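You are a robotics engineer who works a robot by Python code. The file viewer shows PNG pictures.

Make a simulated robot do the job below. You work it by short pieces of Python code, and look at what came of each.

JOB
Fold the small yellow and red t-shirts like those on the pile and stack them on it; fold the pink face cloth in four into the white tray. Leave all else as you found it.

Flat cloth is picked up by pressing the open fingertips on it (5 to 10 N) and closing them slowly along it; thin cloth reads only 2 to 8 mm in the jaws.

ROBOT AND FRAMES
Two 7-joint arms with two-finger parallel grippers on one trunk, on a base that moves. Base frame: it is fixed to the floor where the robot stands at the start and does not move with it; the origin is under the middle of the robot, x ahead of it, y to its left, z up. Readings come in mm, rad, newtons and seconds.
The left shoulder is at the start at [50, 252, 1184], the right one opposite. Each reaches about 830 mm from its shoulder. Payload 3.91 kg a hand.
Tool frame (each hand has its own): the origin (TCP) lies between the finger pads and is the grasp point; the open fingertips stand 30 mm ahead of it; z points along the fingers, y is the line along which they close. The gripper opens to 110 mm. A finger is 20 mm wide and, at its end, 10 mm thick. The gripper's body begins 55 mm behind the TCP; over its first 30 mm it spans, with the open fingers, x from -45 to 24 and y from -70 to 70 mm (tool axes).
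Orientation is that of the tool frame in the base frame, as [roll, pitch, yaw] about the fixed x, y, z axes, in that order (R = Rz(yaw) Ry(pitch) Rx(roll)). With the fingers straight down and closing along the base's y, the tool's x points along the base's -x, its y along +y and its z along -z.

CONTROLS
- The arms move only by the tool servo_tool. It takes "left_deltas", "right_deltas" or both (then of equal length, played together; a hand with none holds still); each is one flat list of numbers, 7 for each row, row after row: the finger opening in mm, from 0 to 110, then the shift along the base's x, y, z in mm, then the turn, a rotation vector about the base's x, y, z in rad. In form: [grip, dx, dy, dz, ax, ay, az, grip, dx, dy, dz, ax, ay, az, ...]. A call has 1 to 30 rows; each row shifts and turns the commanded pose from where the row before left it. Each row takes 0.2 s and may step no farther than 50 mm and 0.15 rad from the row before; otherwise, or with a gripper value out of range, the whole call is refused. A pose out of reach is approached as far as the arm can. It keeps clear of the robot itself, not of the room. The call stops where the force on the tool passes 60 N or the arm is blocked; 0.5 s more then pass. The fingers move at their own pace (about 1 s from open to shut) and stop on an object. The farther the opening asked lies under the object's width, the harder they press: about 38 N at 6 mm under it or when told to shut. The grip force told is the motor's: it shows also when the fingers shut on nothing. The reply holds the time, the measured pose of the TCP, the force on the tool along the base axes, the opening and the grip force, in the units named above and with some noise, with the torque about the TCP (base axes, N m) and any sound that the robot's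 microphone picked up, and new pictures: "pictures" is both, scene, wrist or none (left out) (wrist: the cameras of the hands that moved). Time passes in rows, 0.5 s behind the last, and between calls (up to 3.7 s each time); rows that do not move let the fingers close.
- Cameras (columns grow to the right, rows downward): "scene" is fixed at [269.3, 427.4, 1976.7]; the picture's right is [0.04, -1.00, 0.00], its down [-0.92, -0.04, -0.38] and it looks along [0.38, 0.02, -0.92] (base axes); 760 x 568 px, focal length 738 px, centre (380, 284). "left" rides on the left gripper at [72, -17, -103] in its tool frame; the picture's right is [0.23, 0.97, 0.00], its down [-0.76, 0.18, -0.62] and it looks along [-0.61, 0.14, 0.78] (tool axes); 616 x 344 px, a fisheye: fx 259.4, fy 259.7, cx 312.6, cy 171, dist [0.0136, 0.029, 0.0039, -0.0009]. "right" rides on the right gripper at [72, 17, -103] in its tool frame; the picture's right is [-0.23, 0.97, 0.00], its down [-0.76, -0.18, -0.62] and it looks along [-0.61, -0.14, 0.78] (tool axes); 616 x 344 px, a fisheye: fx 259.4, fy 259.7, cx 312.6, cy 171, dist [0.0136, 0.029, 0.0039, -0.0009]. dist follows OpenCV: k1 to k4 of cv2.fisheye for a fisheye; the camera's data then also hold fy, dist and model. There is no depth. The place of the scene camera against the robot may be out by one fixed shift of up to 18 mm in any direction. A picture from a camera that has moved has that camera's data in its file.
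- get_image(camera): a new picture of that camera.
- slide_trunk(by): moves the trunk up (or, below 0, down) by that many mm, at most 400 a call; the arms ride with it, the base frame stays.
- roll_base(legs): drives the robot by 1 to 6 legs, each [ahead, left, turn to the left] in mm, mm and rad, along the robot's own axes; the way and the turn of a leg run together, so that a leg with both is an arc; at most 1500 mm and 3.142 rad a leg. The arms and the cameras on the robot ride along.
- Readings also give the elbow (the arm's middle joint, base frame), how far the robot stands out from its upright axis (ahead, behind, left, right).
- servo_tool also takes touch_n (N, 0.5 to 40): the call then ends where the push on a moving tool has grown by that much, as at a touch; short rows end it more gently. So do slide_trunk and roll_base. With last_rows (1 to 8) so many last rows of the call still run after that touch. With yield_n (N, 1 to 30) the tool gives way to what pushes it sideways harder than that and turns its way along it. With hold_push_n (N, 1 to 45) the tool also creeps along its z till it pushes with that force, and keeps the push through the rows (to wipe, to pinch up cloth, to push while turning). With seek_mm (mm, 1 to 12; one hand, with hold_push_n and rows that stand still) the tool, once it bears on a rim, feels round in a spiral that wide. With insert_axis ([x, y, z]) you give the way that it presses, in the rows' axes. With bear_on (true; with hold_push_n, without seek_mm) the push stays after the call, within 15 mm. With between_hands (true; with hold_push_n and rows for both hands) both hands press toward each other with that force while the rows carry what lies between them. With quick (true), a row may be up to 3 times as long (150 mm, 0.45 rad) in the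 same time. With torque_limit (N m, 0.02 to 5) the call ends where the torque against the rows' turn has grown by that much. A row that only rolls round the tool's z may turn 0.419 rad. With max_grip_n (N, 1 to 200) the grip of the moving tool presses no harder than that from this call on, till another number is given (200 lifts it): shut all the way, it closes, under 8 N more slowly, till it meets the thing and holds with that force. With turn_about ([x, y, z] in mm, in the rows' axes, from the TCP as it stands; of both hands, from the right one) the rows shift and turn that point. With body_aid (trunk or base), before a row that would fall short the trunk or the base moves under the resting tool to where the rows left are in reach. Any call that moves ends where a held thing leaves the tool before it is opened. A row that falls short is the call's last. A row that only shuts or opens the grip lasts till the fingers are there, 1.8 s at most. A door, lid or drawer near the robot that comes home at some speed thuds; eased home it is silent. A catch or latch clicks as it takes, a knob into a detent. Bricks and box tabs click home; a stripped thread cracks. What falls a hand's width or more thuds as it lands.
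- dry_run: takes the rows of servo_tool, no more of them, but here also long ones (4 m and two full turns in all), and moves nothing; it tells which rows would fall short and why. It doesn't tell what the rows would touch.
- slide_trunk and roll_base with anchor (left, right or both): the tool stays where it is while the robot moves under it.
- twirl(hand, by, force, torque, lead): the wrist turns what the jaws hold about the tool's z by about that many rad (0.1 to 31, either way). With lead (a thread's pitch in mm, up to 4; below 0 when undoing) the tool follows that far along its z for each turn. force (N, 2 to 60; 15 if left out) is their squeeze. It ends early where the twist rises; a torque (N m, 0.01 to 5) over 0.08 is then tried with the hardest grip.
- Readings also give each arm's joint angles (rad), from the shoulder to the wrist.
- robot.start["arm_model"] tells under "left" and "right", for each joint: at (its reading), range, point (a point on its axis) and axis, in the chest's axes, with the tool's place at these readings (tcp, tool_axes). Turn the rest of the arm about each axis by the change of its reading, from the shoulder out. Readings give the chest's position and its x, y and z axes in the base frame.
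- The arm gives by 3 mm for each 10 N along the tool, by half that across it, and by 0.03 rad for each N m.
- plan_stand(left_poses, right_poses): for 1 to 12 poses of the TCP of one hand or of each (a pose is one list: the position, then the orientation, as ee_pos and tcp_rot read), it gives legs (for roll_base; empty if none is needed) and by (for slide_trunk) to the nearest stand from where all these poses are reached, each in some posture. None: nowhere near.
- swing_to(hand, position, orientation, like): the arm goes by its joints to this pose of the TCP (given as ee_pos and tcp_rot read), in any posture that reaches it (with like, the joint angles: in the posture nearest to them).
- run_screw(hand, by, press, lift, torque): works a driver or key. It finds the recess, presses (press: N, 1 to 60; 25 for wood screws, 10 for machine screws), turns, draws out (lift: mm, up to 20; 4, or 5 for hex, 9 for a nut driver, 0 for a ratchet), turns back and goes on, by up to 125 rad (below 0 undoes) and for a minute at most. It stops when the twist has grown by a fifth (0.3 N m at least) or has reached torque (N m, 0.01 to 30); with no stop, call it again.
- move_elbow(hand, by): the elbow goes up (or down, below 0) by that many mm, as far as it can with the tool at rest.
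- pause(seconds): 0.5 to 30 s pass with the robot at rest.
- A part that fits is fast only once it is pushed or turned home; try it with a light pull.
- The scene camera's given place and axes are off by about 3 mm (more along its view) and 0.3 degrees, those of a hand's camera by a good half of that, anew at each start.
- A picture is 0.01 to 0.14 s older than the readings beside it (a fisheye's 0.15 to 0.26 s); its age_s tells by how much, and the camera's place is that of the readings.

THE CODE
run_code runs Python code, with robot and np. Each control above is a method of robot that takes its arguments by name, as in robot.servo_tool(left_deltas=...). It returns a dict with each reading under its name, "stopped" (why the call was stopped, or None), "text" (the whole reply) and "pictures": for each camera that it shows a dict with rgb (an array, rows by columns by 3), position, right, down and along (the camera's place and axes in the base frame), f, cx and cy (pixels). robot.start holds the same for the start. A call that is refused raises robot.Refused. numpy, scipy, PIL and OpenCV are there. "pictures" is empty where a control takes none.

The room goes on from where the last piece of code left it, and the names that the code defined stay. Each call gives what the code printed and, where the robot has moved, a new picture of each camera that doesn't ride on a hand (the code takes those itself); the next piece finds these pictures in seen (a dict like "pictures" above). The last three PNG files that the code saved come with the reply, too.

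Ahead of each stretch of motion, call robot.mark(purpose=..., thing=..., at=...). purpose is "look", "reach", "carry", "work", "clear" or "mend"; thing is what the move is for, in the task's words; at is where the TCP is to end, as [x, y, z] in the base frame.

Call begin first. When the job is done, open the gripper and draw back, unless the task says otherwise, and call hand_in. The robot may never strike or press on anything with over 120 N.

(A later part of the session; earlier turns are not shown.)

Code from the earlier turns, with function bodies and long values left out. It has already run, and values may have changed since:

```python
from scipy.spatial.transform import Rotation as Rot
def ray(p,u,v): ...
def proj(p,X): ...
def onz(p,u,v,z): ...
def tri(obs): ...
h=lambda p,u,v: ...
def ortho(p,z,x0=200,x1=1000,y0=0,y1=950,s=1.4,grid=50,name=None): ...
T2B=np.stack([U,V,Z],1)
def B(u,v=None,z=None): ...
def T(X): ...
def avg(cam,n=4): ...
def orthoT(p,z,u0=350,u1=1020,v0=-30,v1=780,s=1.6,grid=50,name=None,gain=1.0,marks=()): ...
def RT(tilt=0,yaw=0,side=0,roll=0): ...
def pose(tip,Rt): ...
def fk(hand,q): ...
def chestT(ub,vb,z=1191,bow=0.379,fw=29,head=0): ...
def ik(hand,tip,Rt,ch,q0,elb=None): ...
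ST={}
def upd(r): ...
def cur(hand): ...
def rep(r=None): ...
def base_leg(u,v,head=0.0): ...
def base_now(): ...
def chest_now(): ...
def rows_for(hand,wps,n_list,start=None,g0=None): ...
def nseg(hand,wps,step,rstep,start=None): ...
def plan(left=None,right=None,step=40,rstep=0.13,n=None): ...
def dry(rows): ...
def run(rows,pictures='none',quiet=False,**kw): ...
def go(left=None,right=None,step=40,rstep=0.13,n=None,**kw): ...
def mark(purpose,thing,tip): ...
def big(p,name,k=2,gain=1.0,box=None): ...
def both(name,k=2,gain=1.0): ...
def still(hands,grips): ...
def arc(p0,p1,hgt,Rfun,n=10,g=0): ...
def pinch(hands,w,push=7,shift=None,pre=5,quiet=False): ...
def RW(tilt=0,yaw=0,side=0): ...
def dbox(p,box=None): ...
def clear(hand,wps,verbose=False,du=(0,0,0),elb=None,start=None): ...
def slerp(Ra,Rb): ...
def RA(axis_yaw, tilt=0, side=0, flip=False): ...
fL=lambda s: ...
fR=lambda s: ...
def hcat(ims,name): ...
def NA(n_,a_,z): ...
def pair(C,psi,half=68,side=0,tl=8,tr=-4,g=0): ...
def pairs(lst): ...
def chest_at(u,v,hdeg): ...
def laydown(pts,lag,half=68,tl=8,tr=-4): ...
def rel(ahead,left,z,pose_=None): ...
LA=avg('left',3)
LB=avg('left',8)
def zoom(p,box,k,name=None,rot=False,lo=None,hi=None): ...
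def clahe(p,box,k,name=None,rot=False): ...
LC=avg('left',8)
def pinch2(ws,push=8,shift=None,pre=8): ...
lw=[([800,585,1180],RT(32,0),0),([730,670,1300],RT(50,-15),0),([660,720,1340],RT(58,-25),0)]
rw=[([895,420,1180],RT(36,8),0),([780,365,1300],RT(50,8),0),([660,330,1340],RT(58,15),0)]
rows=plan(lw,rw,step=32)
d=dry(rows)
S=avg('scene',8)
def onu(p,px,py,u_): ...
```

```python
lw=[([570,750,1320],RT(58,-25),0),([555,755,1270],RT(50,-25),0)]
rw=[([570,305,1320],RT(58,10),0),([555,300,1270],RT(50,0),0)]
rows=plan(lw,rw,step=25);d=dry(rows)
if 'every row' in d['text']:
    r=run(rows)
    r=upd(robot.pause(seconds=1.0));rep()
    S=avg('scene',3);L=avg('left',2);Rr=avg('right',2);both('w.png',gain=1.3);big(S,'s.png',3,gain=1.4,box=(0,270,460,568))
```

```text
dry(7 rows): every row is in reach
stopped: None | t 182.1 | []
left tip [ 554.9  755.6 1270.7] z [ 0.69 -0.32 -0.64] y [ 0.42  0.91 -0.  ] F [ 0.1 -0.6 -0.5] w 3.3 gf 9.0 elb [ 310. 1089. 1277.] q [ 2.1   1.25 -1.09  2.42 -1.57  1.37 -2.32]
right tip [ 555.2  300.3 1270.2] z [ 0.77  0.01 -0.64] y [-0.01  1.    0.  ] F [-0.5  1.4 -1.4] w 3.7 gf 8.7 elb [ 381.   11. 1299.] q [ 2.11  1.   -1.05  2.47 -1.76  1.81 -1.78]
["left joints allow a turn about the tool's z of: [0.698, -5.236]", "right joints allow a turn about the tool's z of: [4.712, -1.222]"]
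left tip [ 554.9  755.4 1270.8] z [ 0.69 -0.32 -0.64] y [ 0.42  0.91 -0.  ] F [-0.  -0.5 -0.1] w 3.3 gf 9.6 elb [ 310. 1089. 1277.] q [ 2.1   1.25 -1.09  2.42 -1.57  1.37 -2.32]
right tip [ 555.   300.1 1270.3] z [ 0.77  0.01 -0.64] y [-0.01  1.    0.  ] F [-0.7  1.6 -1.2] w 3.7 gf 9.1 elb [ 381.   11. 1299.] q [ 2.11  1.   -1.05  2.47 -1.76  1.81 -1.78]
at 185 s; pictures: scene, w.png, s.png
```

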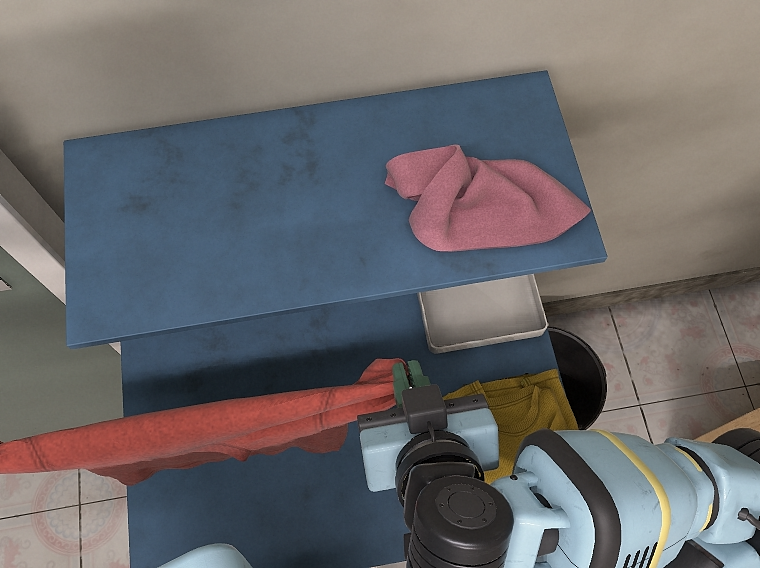

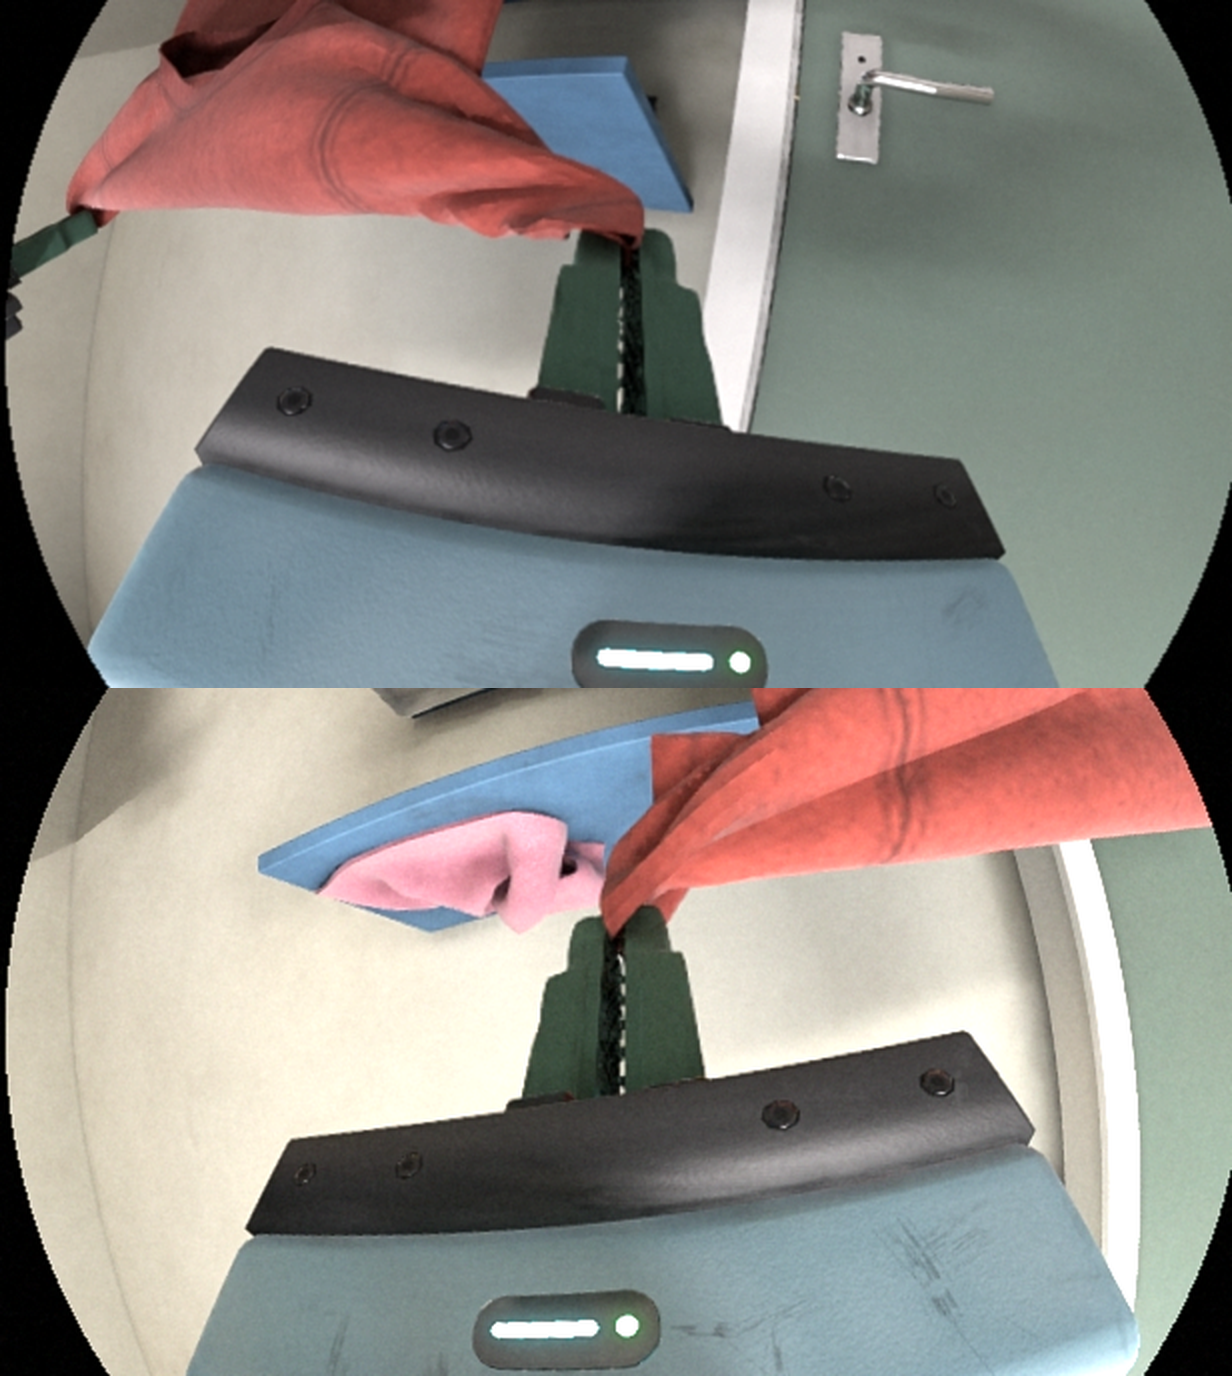

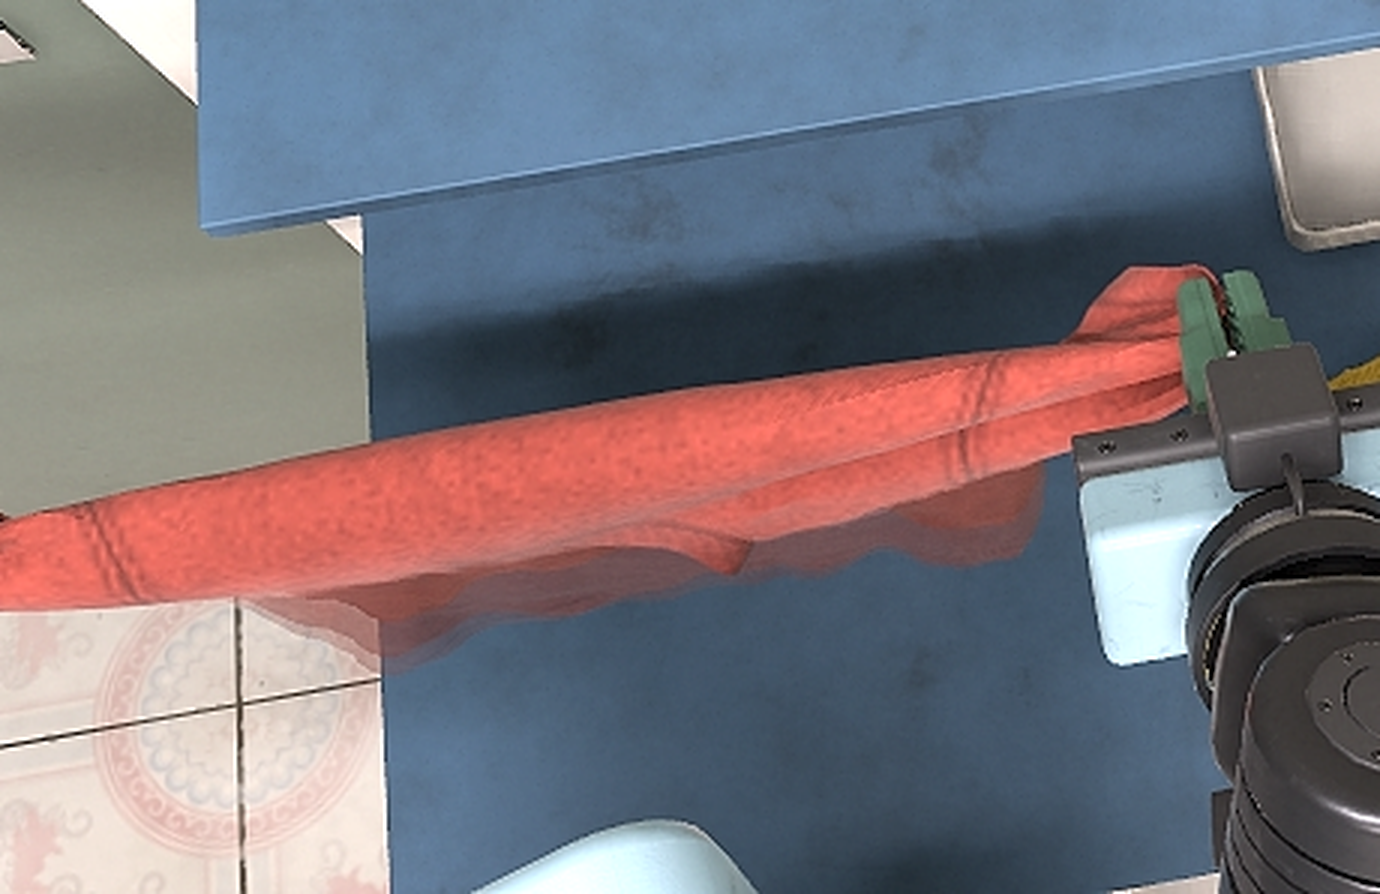

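```python
def chest_low(u,v,hdeg):
    Rz=Rot.from_euler('z',hdeg,degrees=True).as_matrix()
    return np.array([u,v,0])+Rz@np.array([47,-3,1138.5]),Rz@Rot.from_euler('y',0.478).as_matrix()
RLd=RT(42,-38);RRd=RT(-22,-90)
for u_,h_,dv in [(110,-20,-90),(100,-25,-120),(90,-20,-60),(100,-15,-60)]:
    ch=chest_low(u_,900,h_)
    for hand,p,R,q in [('left',[812,900+dv,805],RLd,[1.9,.4,-1.5,1.3,-1.9,1.3,-2.5]),('right',[360,900+dv,805],RRd,[1.8,.8,-1.6,2.3,-2,1.3,0])]:
        q,e,pts=ik(hand,p,R,ch,np.array(q)); print(u_,h_,dv,hand,round(e,1),q,pts[3].round(),pts[5].round())
```

```text
110 -20 -90 left 0.0 [ 1.77  0.61 -1.64  1.48 -2.34  0.77 -2.26] [ 575. 1173. 1049.] [696. 901. 969.]
110 -20 -90 right 0.0 [ 1.67  0.47 -1.67  2.31 -1.97  1.22 -0.08] [ 310.  423. 1011.] [ 360.  728. 1009.]
100 -25 -120 left 0.0 [ 1.81  0.65 -1.7   1.48 -2.35  0.76 -2.17] [ 588. 1145. 1060.] [696. 871. 969.]
100 -25 -120 right 0.0 [ 1.69  0.47 -1.65  2.23 -1.88  1.21 -0.26] [ 260.  406. 1018.] [ 360.  698. 1009.]
90 -20 -60 left 0.0 [ 1.68  0.66 -1.49  1.45 -2.3   0.77 -2.43] [ 545. 1192. 1031.] [696. 931. 969.]
90 -20 -60 right 0.0 [ 1.67  0.36 -1.65  2.21 -1.96  1.23 -0.07] [ 313.  452. 1008.] [ 360.  758. 1009.]
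100 -15 -60 left 0.0 [ 1.69  0.53 -1.49  1.38 -2.29  0.78 -2.48] [ 538. 1189. 1026.] [696. 931. 969.]
100 -15 -60 right 0.0 [ 1.65  0.45 -1.66  2.31 -2.03  1.24  0.04] [ 344.  449. 1006.] [ 360.  758. 1009.]
at 185 s; pictures: none, as the robot has not moved
```

```python
mark('carry','red t-shirt',[812,800,812])
r=upd(robot.roll_base(legs=[base_leg(100,900,np.radians(-22))])); 
r=upd(robot.slide_trunk(by=-90)); rep(r); print(base_now(),chest_now())
pl0,Rl0=cur('left');pr0,Rr0=cur('right')
def line(C,ang,z,half=224):
    d_=np.array([np.cos(np.radians(ang)),np.sin(np.radians(ang)),0]);C=np.array([C[0],C[1],z],float);return C+d_*half,C-d_*half
path=[((495,795),57,1170),((522,830),45,1140),((550,850),27,1040),((562,840),15,900),((586,800),0,812)]
fl=slerp(Rl0,RLd);fr=slerp(Rr0,RRd);ss=[.15,.33,.62,.85,1]
lw=[(line(*p)[0],fl(s),0) for p,s in zip(path,ss)];rw=[(line(*p)[1],fr(s),0) for p,s in zip(path,ss)]
clear('left',lw);clear('right',rw,True)
rows=plan(lw,rw,step=32);d=dry(rows)
```

```text
stopped: None | t 190.8 | []
left tip [ 550.3  966.4 1218.8] z [ 0.52 -0.57 -0.64] y [ 0.73  0.68 -0.01] F [-0.1 -0.2 -0.2] w 3.3 gf 9.4 elb [ 472. 1360. 1213.] q [ 2.23  1.26 -0.95  2.46 -1.5   1.44 -2.28]
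right tip [ 379.8  545.8 1219.8] z [ 0.71 -0.28 -0.64] y [0.37 0.93 0.  ] F [ 0.3  1.4 -1.6] w 3.7 gf 9.2 elb [ 140.  336. 1243.] q [ 2.28  0.97 -0.95  2.5  -1.67  1.89 -1.72]
(array([ 97.5, 903.3]), np.float64(-0.387)) (array([ 135.54,  890.77, 1174.  ]), array([[ 0.85,  0.38,  0.37],
       [-0.34,  0.93, -0.15],
       [-0.4 ,  0.  ,  0.91]]))
left shelf clearance 153.0 ik err 0.0 body over table 71.0
[ 378.  566. 1203.] clr 335 err 4.5 [ 2.24  0.86 -0.92  2.49 -1.63  1.99 -1.57] elb [ 177.  348. 1242.] wr [ 234.  628. 1358.]
[ 375.  586. 1187.] clr 333 err 6.0 [ 2.27  0.79 -1.    2.49 -1.58  1.99 -1.41] elb [ 195.  359. 1253.] wr [ 242.  647. 1352.]
[ 373.  607. 1170.] clr 332 err 6.3 [ 2.29  0.72 -1.05  2.49 -1.54  1.99 -1.24] elb [ 216.  371. 1259.] wr [ 250.  666. 1343.]
[ 370.  628. 1160.] clr 333 err 1.2 [ 2.29  0.65 -1.07  2.49 -1.49  1.99 -1.08] elb [ 236.  385. 1263.] wr [ 252.  684. 1338.]
[ 367.  650. 1150.] clr 332 err 0.0 [ 2.29  0.58 -1.1   2.47 -1.44  1.97 -0.94] elb [ 254.  399. 1267.] wr [ 259.  700. 1335.]
[ 364.  672. 1140.] clr 325 err 0.0 [ 2.29  0.51 -1.12  2.44 -1.4   1.95 -0.8 ] elb [ 270.  414. 1268.] wr [ 268.  716. 1333.]
[ 359.  697. 1107.] clr 307 err 0.0 [ 2.23  0.45 -1.17  2.44 -1.4   1.89 -0.62] elb [ 289.  425. 1252.] wr [ 281.  729. 1310.]
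[ 355.  722. 1074.] clr 293 err 0.0 [ 2.16  0.41 -1.23  2.44 -1.43  1.82 -0.47] elb [ 305.  435. 1230.] wr [ 294.  739. 1285.]
[ 350.  748. 1040.] clr 285 err 0.0 [ 2.07  0.37 -1.28  2.43 -1.48  1.74 -0.33] elb [ 318.  444. 1202.] wr [ 306.  747. 1255.]
[349. 759. 994.] clr 281 err 0.0 [ 1.95  0.39 -1.36  2.44 -1.6   1.66 -0.27] elb [ 316.  439. 1161.] wr [ 316.  743. 1211.]
[347. 771. 948.] clr 285 err 0.0 [ 1.83  0.41 -1.45  2.43 -1.73  1.58 -0.23] elb [ 308.  434. 1120.] wr [ 325.  739. 1164.]
[346. 782. 900.] clr 288 err 0.0 [ 1.7   0.45 -1.52  2.39 -1.86  1.48 -0.21] elb [ 293.  429. 1079.] wr [ 332.  733. 1114.]
[351. 788. 871.] clr 289 err 0.0 [ 1.63  0.47 -1.55  2.34 -1.91  1.41 -0.23] elb [ 281.  427. 1057.] wr [ 343.  728. 1082.]
[356. 794. 842.] clr 294 err 0.0 [ 1.55  0.48 -1.58  2.27 -1.96  1.33 -0.25] elb [ 269.  426. 1036.] wr [ 353.  723. 1050.]
[362. 800. 812.] clr 290 err 0.0 [ 1.48  0.5  -1.6   2.2  -1.98  1.24 -0.28] elb [ 257.  427. 1017.] wr [ 362.  718. 1016.]
right shelf clearance 281.0 ik err 6.3 body over table 94.0
dry(21 rows): right hand would fall short: row 1, 4, 5, 6, 7, 8, 9, 10, 11, 12, 13, 14, 15, 16 (row 1: joint 4 at its end (1 is at the shoulder); short by 10.0 mm and 0.017 rad; another posture of the arm reaches the last pose; with body_aid the robot looks for a place from which the rows are in reach)
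at 192 s; pictures: scene
```

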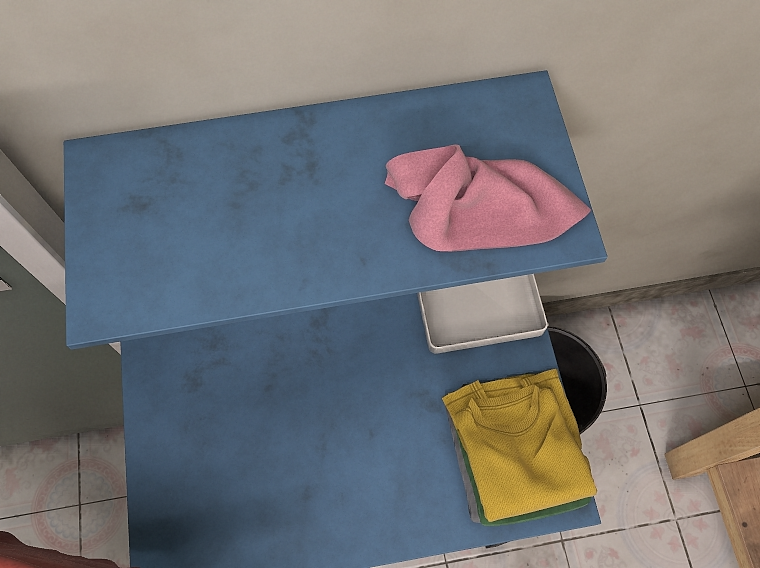

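```python
def trypath(path,sl,sr,RLd,RRd,verbose=False):
    fl=slerp(Rl0,RLd);fr=slerp(Rr0,RRd)
    lw=[(line(*p)[0],fl(s),0) for p,s in zip(path,sl)];rw=[(line(*p)[1],fr(s),0) for p,s in zip(path,sr)]
    clear('left',lw);clear('right',rw,verbose)
    rows=plan(lw,rw,step=32);d=dry(rows);return rows,'every row' in d['text']
RRd=RT(-25,-90)
path=[((555,790),60,1175),((580,835),48,1120),((582,860),35,930),((585,835),15,850),((590,800),0,812)]
rows,ok=trypath(path,[.15,.33,.62,.85,1],[.2,.45,.8,1,1],RLd,RRd,True)
```

```text
left shelf clearance 154.0 ik err 0.0 body over table 71.0
[ 401.  562. 1205.] clr 313 err 0.0 [ 2.27  0.86 -1.02  2.44 -1.68  1.92 -1.59] elb [ 175.  348. 1246.] wr [ 256.  624. 1359.]
[ 422.  579. 1190.] clr 289 err 0.0 [ 2.25  0.77 -1.07  2.36 -1.69  1.93 -1.48] elb [ 205.  361. 1246.] wr [ 289.  637. 1356.]
[ 443.  596. 1175.] clr 264 err 0.0 [ 2.22  0.68 -1.12  2.28 -1.7   1.93 -1.39] elb [ 232.  376. 1242.] wr [ 323.  650. 1351.]
[ 439.  620. 1157.] clr 265 err 0.0 [ 2.2   0.62 -1.13  2.25 -1.63  1.94 -1.22] elb [ 252.  388. 1239.] wr [ 335.  666. 1345.]
[ 434.  644. 1139.] clr 258 err 0.0 [ 2.17  0.56 -1.14  2.23 -1.58  1.93 -1.06] elb [ 268.  400. 1233.] wr [ 346.  680. 1337.]
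[ 430.  669. 1120.] clr 244 err 0.0 [ 2.14  0.51 -1.16  2.21 -1.53  1.9  -0.91] elb [ 283.  410. 1224.] wr [ 358.  691. 1326.]
[ 420.  689. 1057.] clr 221 err 0.0 [ 2.    0.51 -1.21  2.25 -1.57  1.81 -0.73] elb [ 287.  408. 1181.] wr [ 368.  692. 1271.]
[409. 710. 995.] clr 220 err 0.0 [ 1.85  0.53 -1.27  2.28 -1.65  1.69 -0.61] elb [ 282.  405. 1133.] wr [ 375.  689. 1211.]
[399. 732. 930.] clr 233 err 0.0 [ 1.68  0.55 -1.34  2.27 -1.75  1.56 -0.52] elb [ 267.  404. 1082.] wr [ 380.  684. 1144.]
[389. 747. 904.] clr 245 err 0.0 [ 1.59  0.56 -1.36  2.27 -1.79  1.49 -0.46] elb [ 258.  405. 1058.] wr [ 378.  684. 1114.]
[379. 762. 877.] clr 263 err 0.0 [ 1.51  0.57 -1.38  2.26 -1.83  1.42 -0.42] elb [ 246.  407. 1035.] wr [ 374.  684. 1083.]
[369. 777. 850.] clr 277 err 0.0 [ 1.42  0.58 -1.4   2.24 -1.88  1.33 -0.38] elb [ 231.  410. 1011.] wr [ 369.  684. 1049.]
[366. 800. 812.] clr 287 err 0.0 [ 1.35  0.52 -1.46  2.18 -1.99  1.29 -0.37] elb [234. 429. 988.] wr [ 366.  707. 1011.]
right shelf clearance 220.0 ik err 0.0 body over table 90.0
dry(24 rows): every row is in reach
at 192 s; pictures: scene
```

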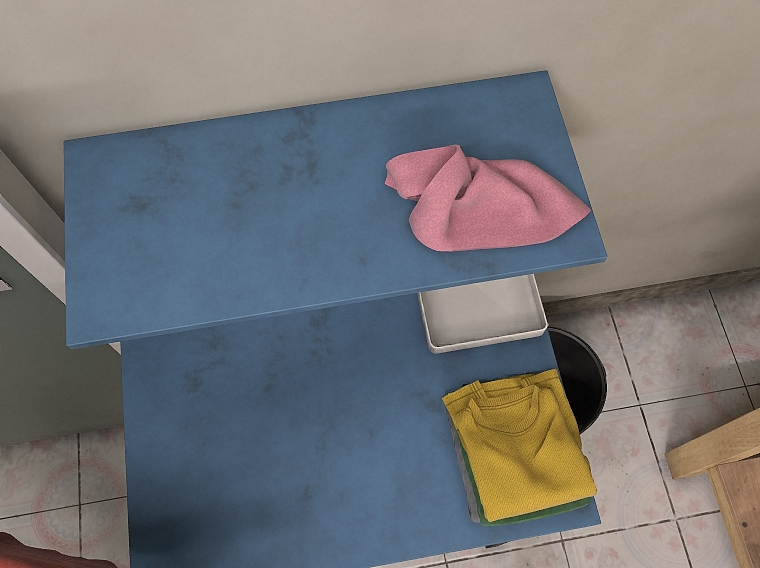

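```python
rep()
import inspect
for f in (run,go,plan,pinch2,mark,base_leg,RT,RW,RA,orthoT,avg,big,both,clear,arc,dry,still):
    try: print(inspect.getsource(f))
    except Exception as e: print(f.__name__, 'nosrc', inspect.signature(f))
print(type(rows), len(rows))
p=robot.get_image(camera='scene')
print(p.keys())
from PIL import Image
Image.fromarray(p['pictures']['scene']['rgb']).resize((1520,1136),Image.LANCZOS).save('s.png')
```

```text
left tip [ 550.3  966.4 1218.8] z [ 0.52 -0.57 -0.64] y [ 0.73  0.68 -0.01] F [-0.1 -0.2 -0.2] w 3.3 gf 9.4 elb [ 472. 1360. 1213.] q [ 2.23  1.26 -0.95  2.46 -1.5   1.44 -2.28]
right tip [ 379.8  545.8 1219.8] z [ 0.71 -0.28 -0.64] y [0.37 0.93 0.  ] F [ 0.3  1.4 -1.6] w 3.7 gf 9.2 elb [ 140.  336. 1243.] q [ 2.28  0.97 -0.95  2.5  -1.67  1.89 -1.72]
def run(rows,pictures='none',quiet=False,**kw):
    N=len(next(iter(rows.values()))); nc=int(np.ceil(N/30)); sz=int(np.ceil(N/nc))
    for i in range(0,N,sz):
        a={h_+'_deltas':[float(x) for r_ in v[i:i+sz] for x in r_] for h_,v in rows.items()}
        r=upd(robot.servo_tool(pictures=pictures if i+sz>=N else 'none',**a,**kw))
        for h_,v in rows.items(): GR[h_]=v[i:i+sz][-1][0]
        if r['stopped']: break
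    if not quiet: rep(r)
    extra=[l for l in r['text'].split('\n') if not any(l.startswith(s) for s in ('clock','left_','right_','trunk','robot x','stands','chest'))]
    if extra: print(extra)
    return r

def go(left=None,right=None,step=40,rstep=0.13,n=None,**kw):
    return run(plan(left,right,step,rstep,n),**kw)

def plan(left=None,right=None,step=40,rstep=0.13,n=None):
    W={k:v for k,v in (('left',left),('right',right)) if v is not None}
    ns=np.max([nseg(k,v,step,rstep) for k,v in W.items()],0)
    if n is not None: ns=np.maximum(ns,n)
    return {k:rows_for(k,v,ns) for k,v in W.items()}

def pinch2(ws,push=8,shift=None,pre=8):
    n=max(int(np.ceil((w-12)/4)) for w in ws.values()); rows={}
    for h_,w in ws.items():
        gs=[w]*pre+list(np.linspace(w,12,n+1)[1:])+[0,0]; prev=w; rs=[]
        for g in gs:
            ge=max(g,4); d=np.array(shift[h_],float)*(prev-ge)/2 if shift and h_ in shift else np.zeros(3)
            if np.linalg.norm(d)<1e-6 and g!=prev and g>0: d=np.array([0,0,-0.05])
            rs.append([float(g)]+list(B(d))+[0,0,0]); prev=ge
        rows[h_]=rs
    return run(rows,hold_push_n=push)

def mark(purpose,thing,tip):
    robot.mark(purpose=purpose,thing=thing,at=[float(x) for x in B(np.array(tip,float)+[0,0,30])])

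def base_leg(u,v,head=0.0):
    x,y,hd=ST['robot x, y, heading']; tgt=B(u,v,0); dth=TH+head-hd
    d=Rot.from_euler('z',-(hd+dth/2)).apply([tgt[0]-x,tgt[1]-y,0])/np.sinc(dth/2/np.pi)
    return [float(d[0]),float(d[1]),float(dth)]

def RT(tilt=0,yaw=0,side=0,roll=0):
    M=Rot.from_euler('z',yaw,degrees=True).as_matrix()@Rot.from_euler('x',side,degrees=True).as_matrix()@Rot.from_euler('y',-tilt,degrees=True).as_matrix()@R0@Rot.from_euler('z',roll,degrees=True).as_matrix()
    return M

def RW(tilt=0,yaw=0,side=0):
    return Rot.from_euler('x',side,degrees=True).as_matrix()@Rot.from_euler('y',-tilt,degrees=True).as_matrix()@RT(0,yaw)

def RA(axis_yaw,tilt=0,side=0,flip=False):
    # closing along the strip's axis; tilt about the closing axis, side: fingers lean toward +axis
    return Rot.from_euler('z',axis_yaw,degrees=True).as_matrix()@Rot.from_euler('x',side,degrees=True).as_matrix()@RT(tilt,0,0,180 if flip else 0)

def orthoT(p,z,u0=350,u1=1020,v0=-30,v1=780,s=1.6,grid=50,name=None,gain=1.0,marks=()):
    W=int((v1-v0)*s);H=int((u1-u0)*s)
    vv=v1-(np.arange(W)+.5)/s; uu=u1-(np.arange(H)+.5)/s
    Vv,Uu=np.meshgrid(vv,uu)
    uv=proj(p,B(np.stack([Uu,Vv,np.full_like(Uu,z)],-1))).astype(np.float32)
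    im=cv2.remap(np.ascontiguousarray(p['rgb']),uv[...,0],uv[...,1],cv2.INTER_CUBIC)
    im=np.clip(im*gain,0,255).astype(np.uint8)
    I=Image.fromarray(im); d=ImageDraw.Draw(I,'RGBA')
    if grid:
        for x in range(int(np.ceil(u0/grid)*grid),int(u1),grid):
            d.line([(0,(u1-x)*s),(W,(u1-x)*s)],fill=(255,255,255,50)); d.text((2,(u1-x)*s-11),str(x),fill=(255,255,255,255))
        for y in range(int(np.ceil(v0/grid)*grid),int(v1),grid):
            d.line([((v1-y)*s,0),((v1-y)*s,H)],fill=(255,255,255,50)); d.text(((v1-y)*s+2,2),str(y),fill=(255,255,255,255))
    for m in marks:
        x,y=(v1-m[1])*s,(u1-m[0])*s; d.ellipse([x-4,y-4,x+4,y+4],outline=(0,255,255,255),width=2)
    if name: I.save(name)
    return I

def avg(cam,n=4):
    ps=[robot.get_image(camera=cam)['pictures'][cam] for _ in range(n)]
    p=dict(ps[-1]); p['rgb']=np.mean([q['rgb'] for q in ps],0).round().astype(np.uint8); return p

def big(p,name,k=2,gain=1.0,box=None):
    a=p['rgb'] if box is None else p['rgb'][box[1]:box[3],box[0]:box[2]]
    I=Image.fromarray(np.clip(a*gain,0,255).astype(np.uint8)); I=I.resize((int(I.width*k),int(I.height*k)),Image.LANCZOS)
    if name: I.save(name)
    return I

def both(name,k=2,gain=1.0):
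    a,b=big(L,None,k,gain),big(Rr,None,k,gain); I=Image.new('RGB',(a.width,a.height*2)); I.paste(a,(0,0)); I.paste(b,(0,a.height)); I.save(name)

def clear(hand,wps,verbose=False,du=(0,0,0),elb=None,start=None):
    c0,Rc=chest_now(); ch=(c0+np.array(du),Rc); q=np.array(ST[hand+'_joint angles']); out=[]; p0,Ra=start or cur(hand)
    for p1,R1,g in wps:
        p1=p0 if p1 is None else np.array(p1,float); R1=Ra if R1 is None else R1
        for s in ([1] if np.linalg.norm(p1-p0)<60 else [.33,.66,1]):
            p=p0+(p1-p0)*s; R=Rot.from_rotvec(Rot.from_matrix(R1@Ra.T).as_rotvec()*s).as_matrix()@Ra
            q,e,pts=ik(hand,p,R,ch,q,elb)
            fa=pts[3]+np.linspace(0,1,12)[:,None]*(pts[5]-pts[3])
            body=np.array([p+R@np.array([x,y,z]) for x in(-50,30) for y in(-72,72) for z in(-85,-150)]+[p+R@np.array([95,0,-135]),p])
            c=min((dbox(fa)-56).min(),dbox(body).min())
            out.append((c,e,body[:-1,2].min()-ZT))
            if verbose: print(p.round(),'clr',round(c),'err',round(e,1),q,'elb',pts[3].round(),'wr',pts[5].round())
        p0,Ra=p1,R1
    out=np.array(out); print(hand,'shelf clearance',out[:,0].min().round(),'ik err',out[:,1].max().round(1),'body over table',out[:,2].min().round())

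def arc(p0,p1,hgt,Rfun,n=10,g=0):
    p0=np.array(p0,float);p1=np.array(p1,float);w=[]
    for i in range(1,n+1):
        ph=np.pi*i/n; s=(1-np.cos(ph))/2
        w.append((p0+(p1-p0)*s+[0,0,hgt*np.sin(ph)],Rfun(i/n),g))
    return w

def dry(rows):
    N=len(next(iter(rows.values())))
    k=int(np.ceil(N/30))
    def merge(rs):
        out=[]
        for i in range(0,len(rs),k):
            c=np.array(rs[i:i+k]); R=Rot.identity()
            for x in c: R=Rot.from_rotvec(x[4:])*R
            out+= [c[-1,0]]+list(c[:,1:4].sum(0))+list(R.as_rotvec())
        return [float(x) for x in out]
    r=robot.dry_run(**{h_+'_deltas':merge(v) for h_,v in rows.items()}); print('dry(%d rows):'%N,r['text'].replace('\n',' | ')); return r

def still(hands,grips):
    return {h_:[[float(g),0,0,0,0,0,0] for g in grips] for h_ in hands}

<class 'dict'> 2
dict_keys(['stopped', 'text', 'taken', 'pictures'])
at 192 s; pictures: s.png
```

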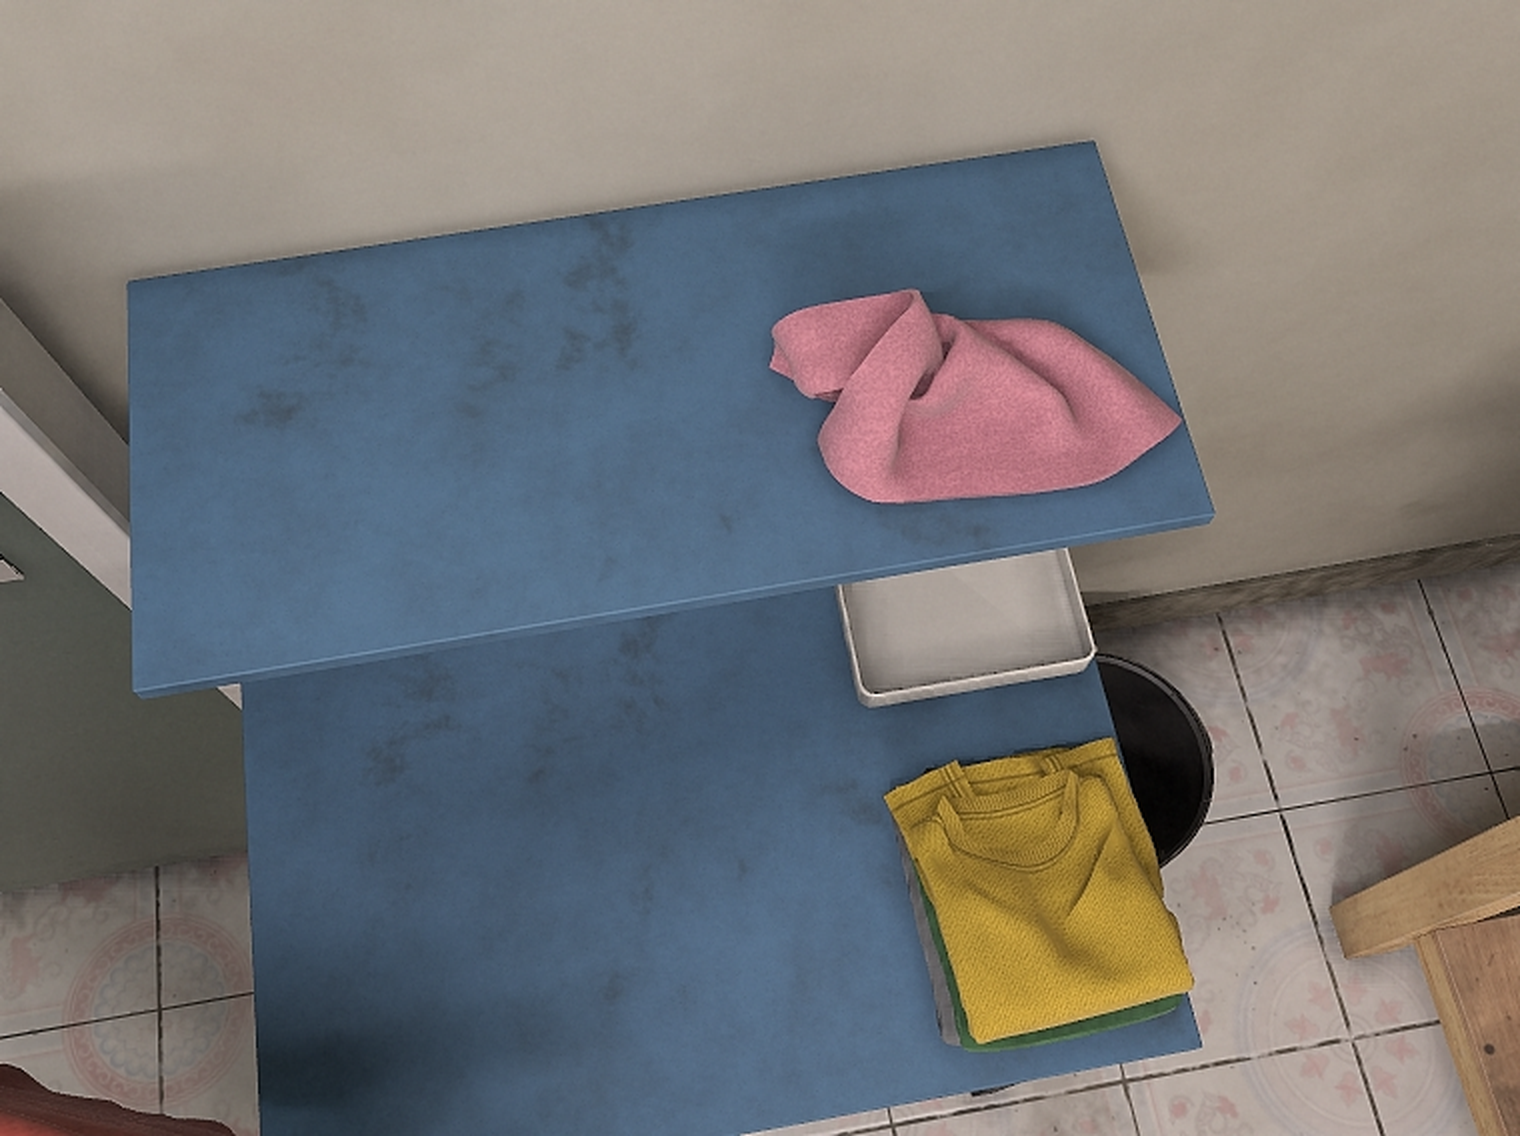

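```python
L=avg('left');Rr=avg('right');both('b.png',2,1.2)
for k,v in rows.items():
    p,R=cur(k)
    print(k,len(v))
    for r_ in v:
        pass
    tcp=np.array(ST[k+'_ee_pos']) if k+'_ee_pos' in ST else None
print([k for k in ST])
```

```text
left 24
right 24
['stopped', 'text', 'clock', 'left_ee_pos', 'left_tcp_rot', 'left_ft_force', 'left_moment', 'left_grip_width', 'left_grip_force', 'left_joint angles', 'left_elbow', 'right_ee_pos', 'right_tcp_rot', 'right_ft_force', 'right_moment', 'right_grip_width', 'right_grip_force', 'right_joint angles', 'right_elbow', 'trunk travel left (down, up)', 'robot x, y, heading', 'stands out', 'chest position', 'chest axes', 'arm_model', "left joints allow a turn about the tool's z of", "right joints allow a turn about the tool's z of", 'left_mean force', 'right_mean force', 'right hand out of reach, approached as far as the arm can']
at 192 s; pictures: b.png
```

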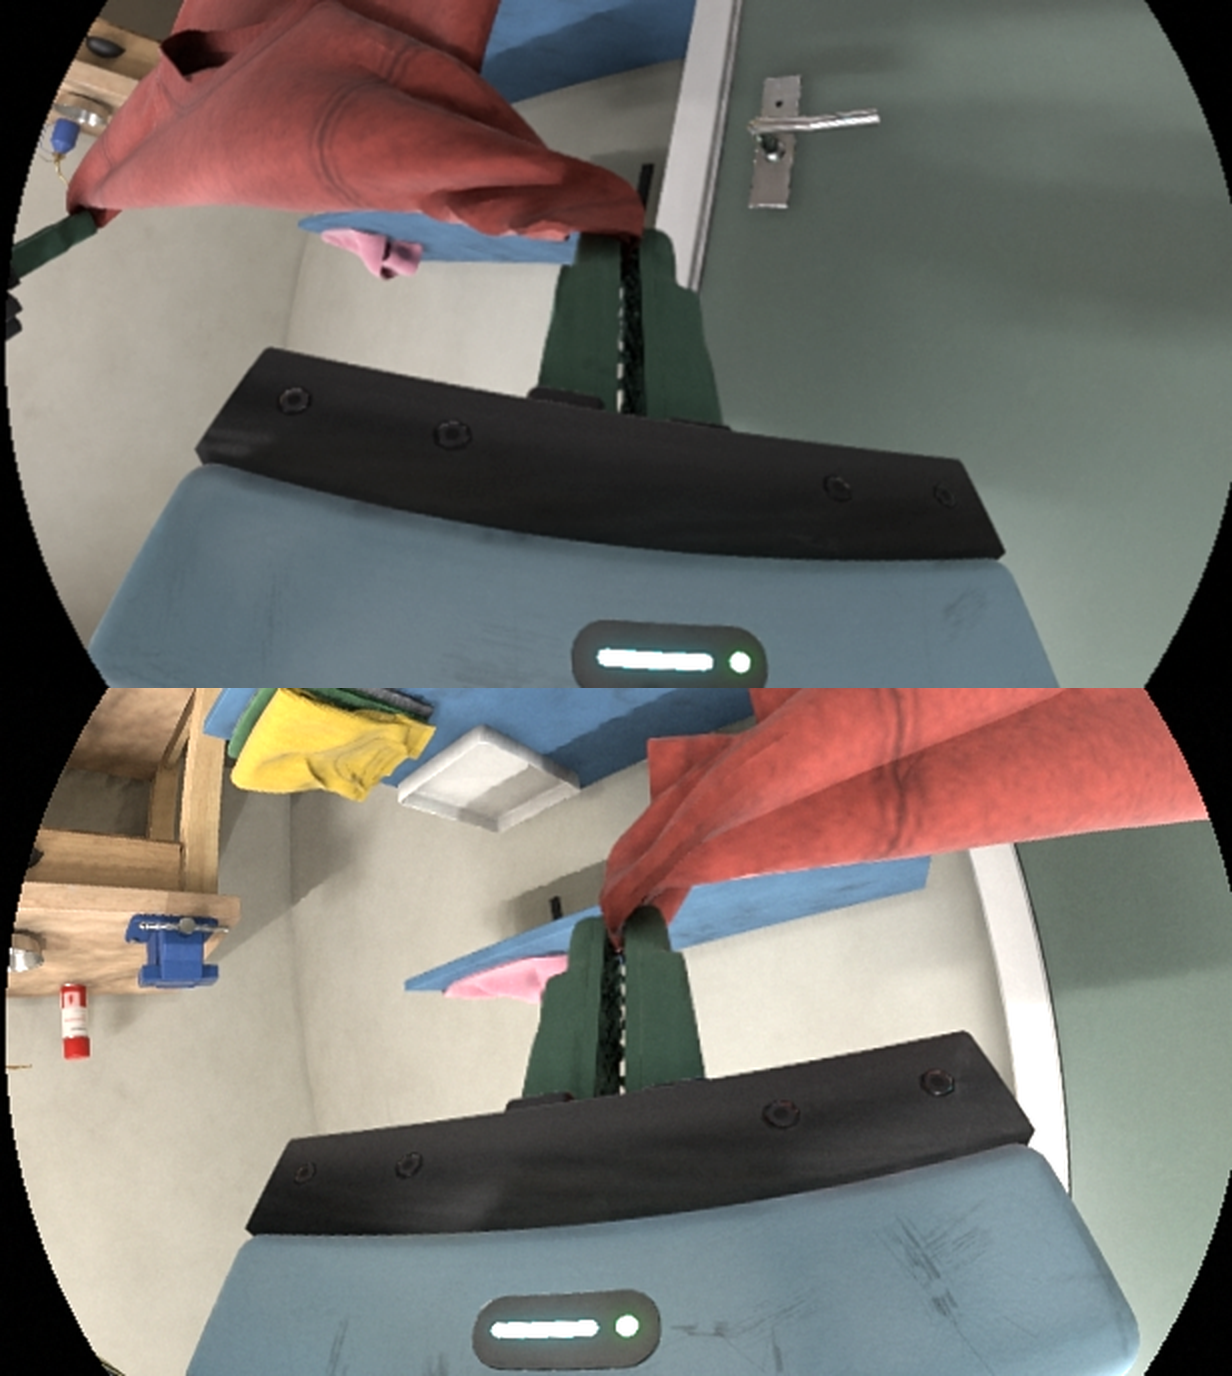

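```python
def integ(hand,rs):
    p,R=cur(hand); tcp=p-30*R[:,2]; out=[]
    for r_ in rs:
        tcp=tcp+T2B.T@np.array(r_[1:4]); R=Rot.from_rotvec(T2B.T@np.array(r_[4:])).as_matrix()@R
        out.append((tcp+30*R[:,2],R))
    return out
a=integ('left',rows['left']);b=integ('right',rows['right'])
for x,y in zip(a,b): print(x[0].round(),x[1][:,2].round(2),y[0].round(),y[1][:,2].round(2),np.linalg.norm(x[0]-y[0]).round())
print(base_now(),chest_now()[0])
d=dry(rows)
```

```text
[ 580.  971. 1208.] [ 0.52 -0.56 -0.64] [ 396.  558. 1209.] [ 0.67 -0.28 -0.69] 452.0
[ 609.  975. 1197.] [ 0.52 -0.55 -0.65] [ 411.  571. 1197.] [ 0.63 -0.27 -0.73] 450.0
[ 638.  980. 1186.] [ 0.52 -0.55 -0.65] [ 427.  583. 1186.] [ 0.59 -0.26 -0.77] 449.0
[ 667.  984. 1175.] [ 0.52 -0.54 -0.66] [ 443.  596. 1175.] [ 0.54 -0.24 -0.8 ] 448.0
[ 683.  988. 1161.] [ 0.52 -0.54 -0.66] [ 440.  614. 1161.] [ 0.49 -0.22 -0.84] 446.0
[ 698.  993. 1148.] [ 0.53 -0.53 -0.67] [ 437.  632. 1148.] [ 0.44 -0.19 -0.88] 446.0
[ 714.  997. 1134.] [ 0.53 -0.52 -0.67] [ 433.  650. 1134.] [ 0.38 -0.15 -0.91] 446.0
[ 730. 1001. 1120.] [ 0.53 -0.52 -0.68] [ 430.  669. 1120.] [ 0.33 -0.1  -0.94] 448.0
[ 735. 1000. 1093.] [ 0.53 -0.51 -0.68] [ 426.  678. 1093.] [ 0.29 -0.07 -0.96] 447.0
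[ 740.  998. 1066.] [ 0.53 -0.5  -0.68] [ 421.  687. 1066.] [ 0.25 -0.02 -0.97] 446.0
[ 745.  996. 1039.] [ 0.53 -0.5  -0.69] [ 417.  696. 1039.] [ 0.21  0.02 -0.98] 445.0
[ 750.  994. 1011.] [ 0.53 -0.49 -0.69] [ 412.  705. 1011.] [ 0.18  0.07 -0.98] 445.0
[755. 992. 984.] [ 0.53 -0.48 -0.7 ] [408. 714. 984.] [ 0.14  0.11 -0.98] 446.0
[760. 990. 957.] [ 0.53 -0.48 -0.7 ] [403. 723. 957.] [ 0.11  0.16 -0.98] 447.0
[765. 988. 930.] [ 0.53 -0.47 -0.71] [399. 732. 930.] [ 0.08  0.21 -0.97] 448.0
[773. 969. 914.] [ 0.53 -0.46 -0.71] [393. 741. 914.] [ 0.06  0.26 -0.96] 444.0
[780. 950. 898.] [ 0.53 -0.46 -0.72] [387. 750. 898.] [ 0.04  0.3  -0.95] 441.0
[787. 931. 882.] [ 0.53 -0.45 -0.72] [381. 759. 882.] [ 0.03  0.34 -0.94] 441.0
[794. 912. 866.] [ 0.53 -0.44 -0.72] [375. 768. 866.] [ 0.01  0.38 -0.92] 444.0
[801. 893. 850.] [ 0.53 -0.44 -0.73] [369. 777. 850.] [-0.    0.42 -0.91] 448.0
[805. 870. 840.] [ 0.53 -0.43 -0.73] [368. 783. 840.] [-0.    0.42 -0.91] 445.0
[808. 846. 831.] [ 0.53 -0.42 -0.74] [367. 789. 831.] [-0.    0.42 -0.91] 444.0
[811. 823. 822.] [ 0.53 -0.42 -0.74] [367. 794. 822.] [-0.    0.42 -0.91] 445.0
[814. 800. 812.] [ 0.53 -0.41 -0.74] [366. 800. 812.] [-0.    0.42 -0.91] 448.0
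(array([ 97.5, 903.3]), np.float64(-0.387)) [ 135.54  890.77 1174.  ]
dry(24 rows): every row is in reach
at 192 s; pictures: scene
```

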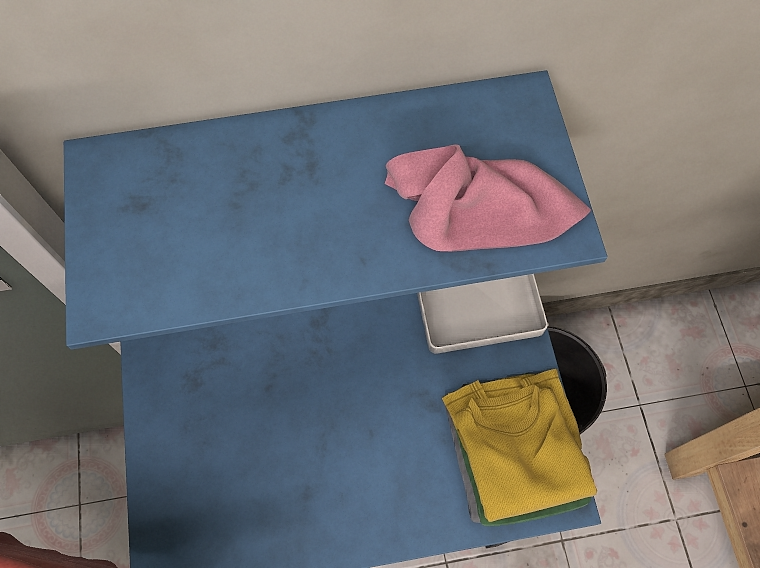

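```python
mark('carry','red t-shirt',(814,800,812))
r=run(rows,touch_n=None) if False else run(rows)
L=avg('left');Rr=avg('right');both('b.png',2,1.2)
print(base_now(),chest_now()[0])
```

```text
stopped: None | t 198.0 | []
left tip [815.1 799.1 810.5] z [ 0.53 -0.41 -0.74] y [0.61 0.79 0.  ] F [-0.2  0.6 -0.3] w 3.3 gf 9.3 elb [ 554. 1153. 1040.] q [ 1.52  0.55 -1.42  1.32 -2.4   0.78 -2.41]
right tip [367.1 798.1 810.2] z [-0.01  0.42 -0.91] y [ 1.    0.   -0.01] F [ 0.1  0.6 -0.6] w 3.7 gf 9.4 elb [ 259.  419. 1037.] q [ 1.54  0.52 -1.67  2.17 -1.93  1.12 -0.31]
["left joints allow a turn about the tool's z of: [1.571, -6.109]", "right joints allow a turn about the tool's z of: [3.84, -3.665]"]
(array([ 97.5, 903.3]), np.float64(-0.387)) [ 134.88  891.02 1176.3 ]
at 200 s; pictures: scene, b.png
```

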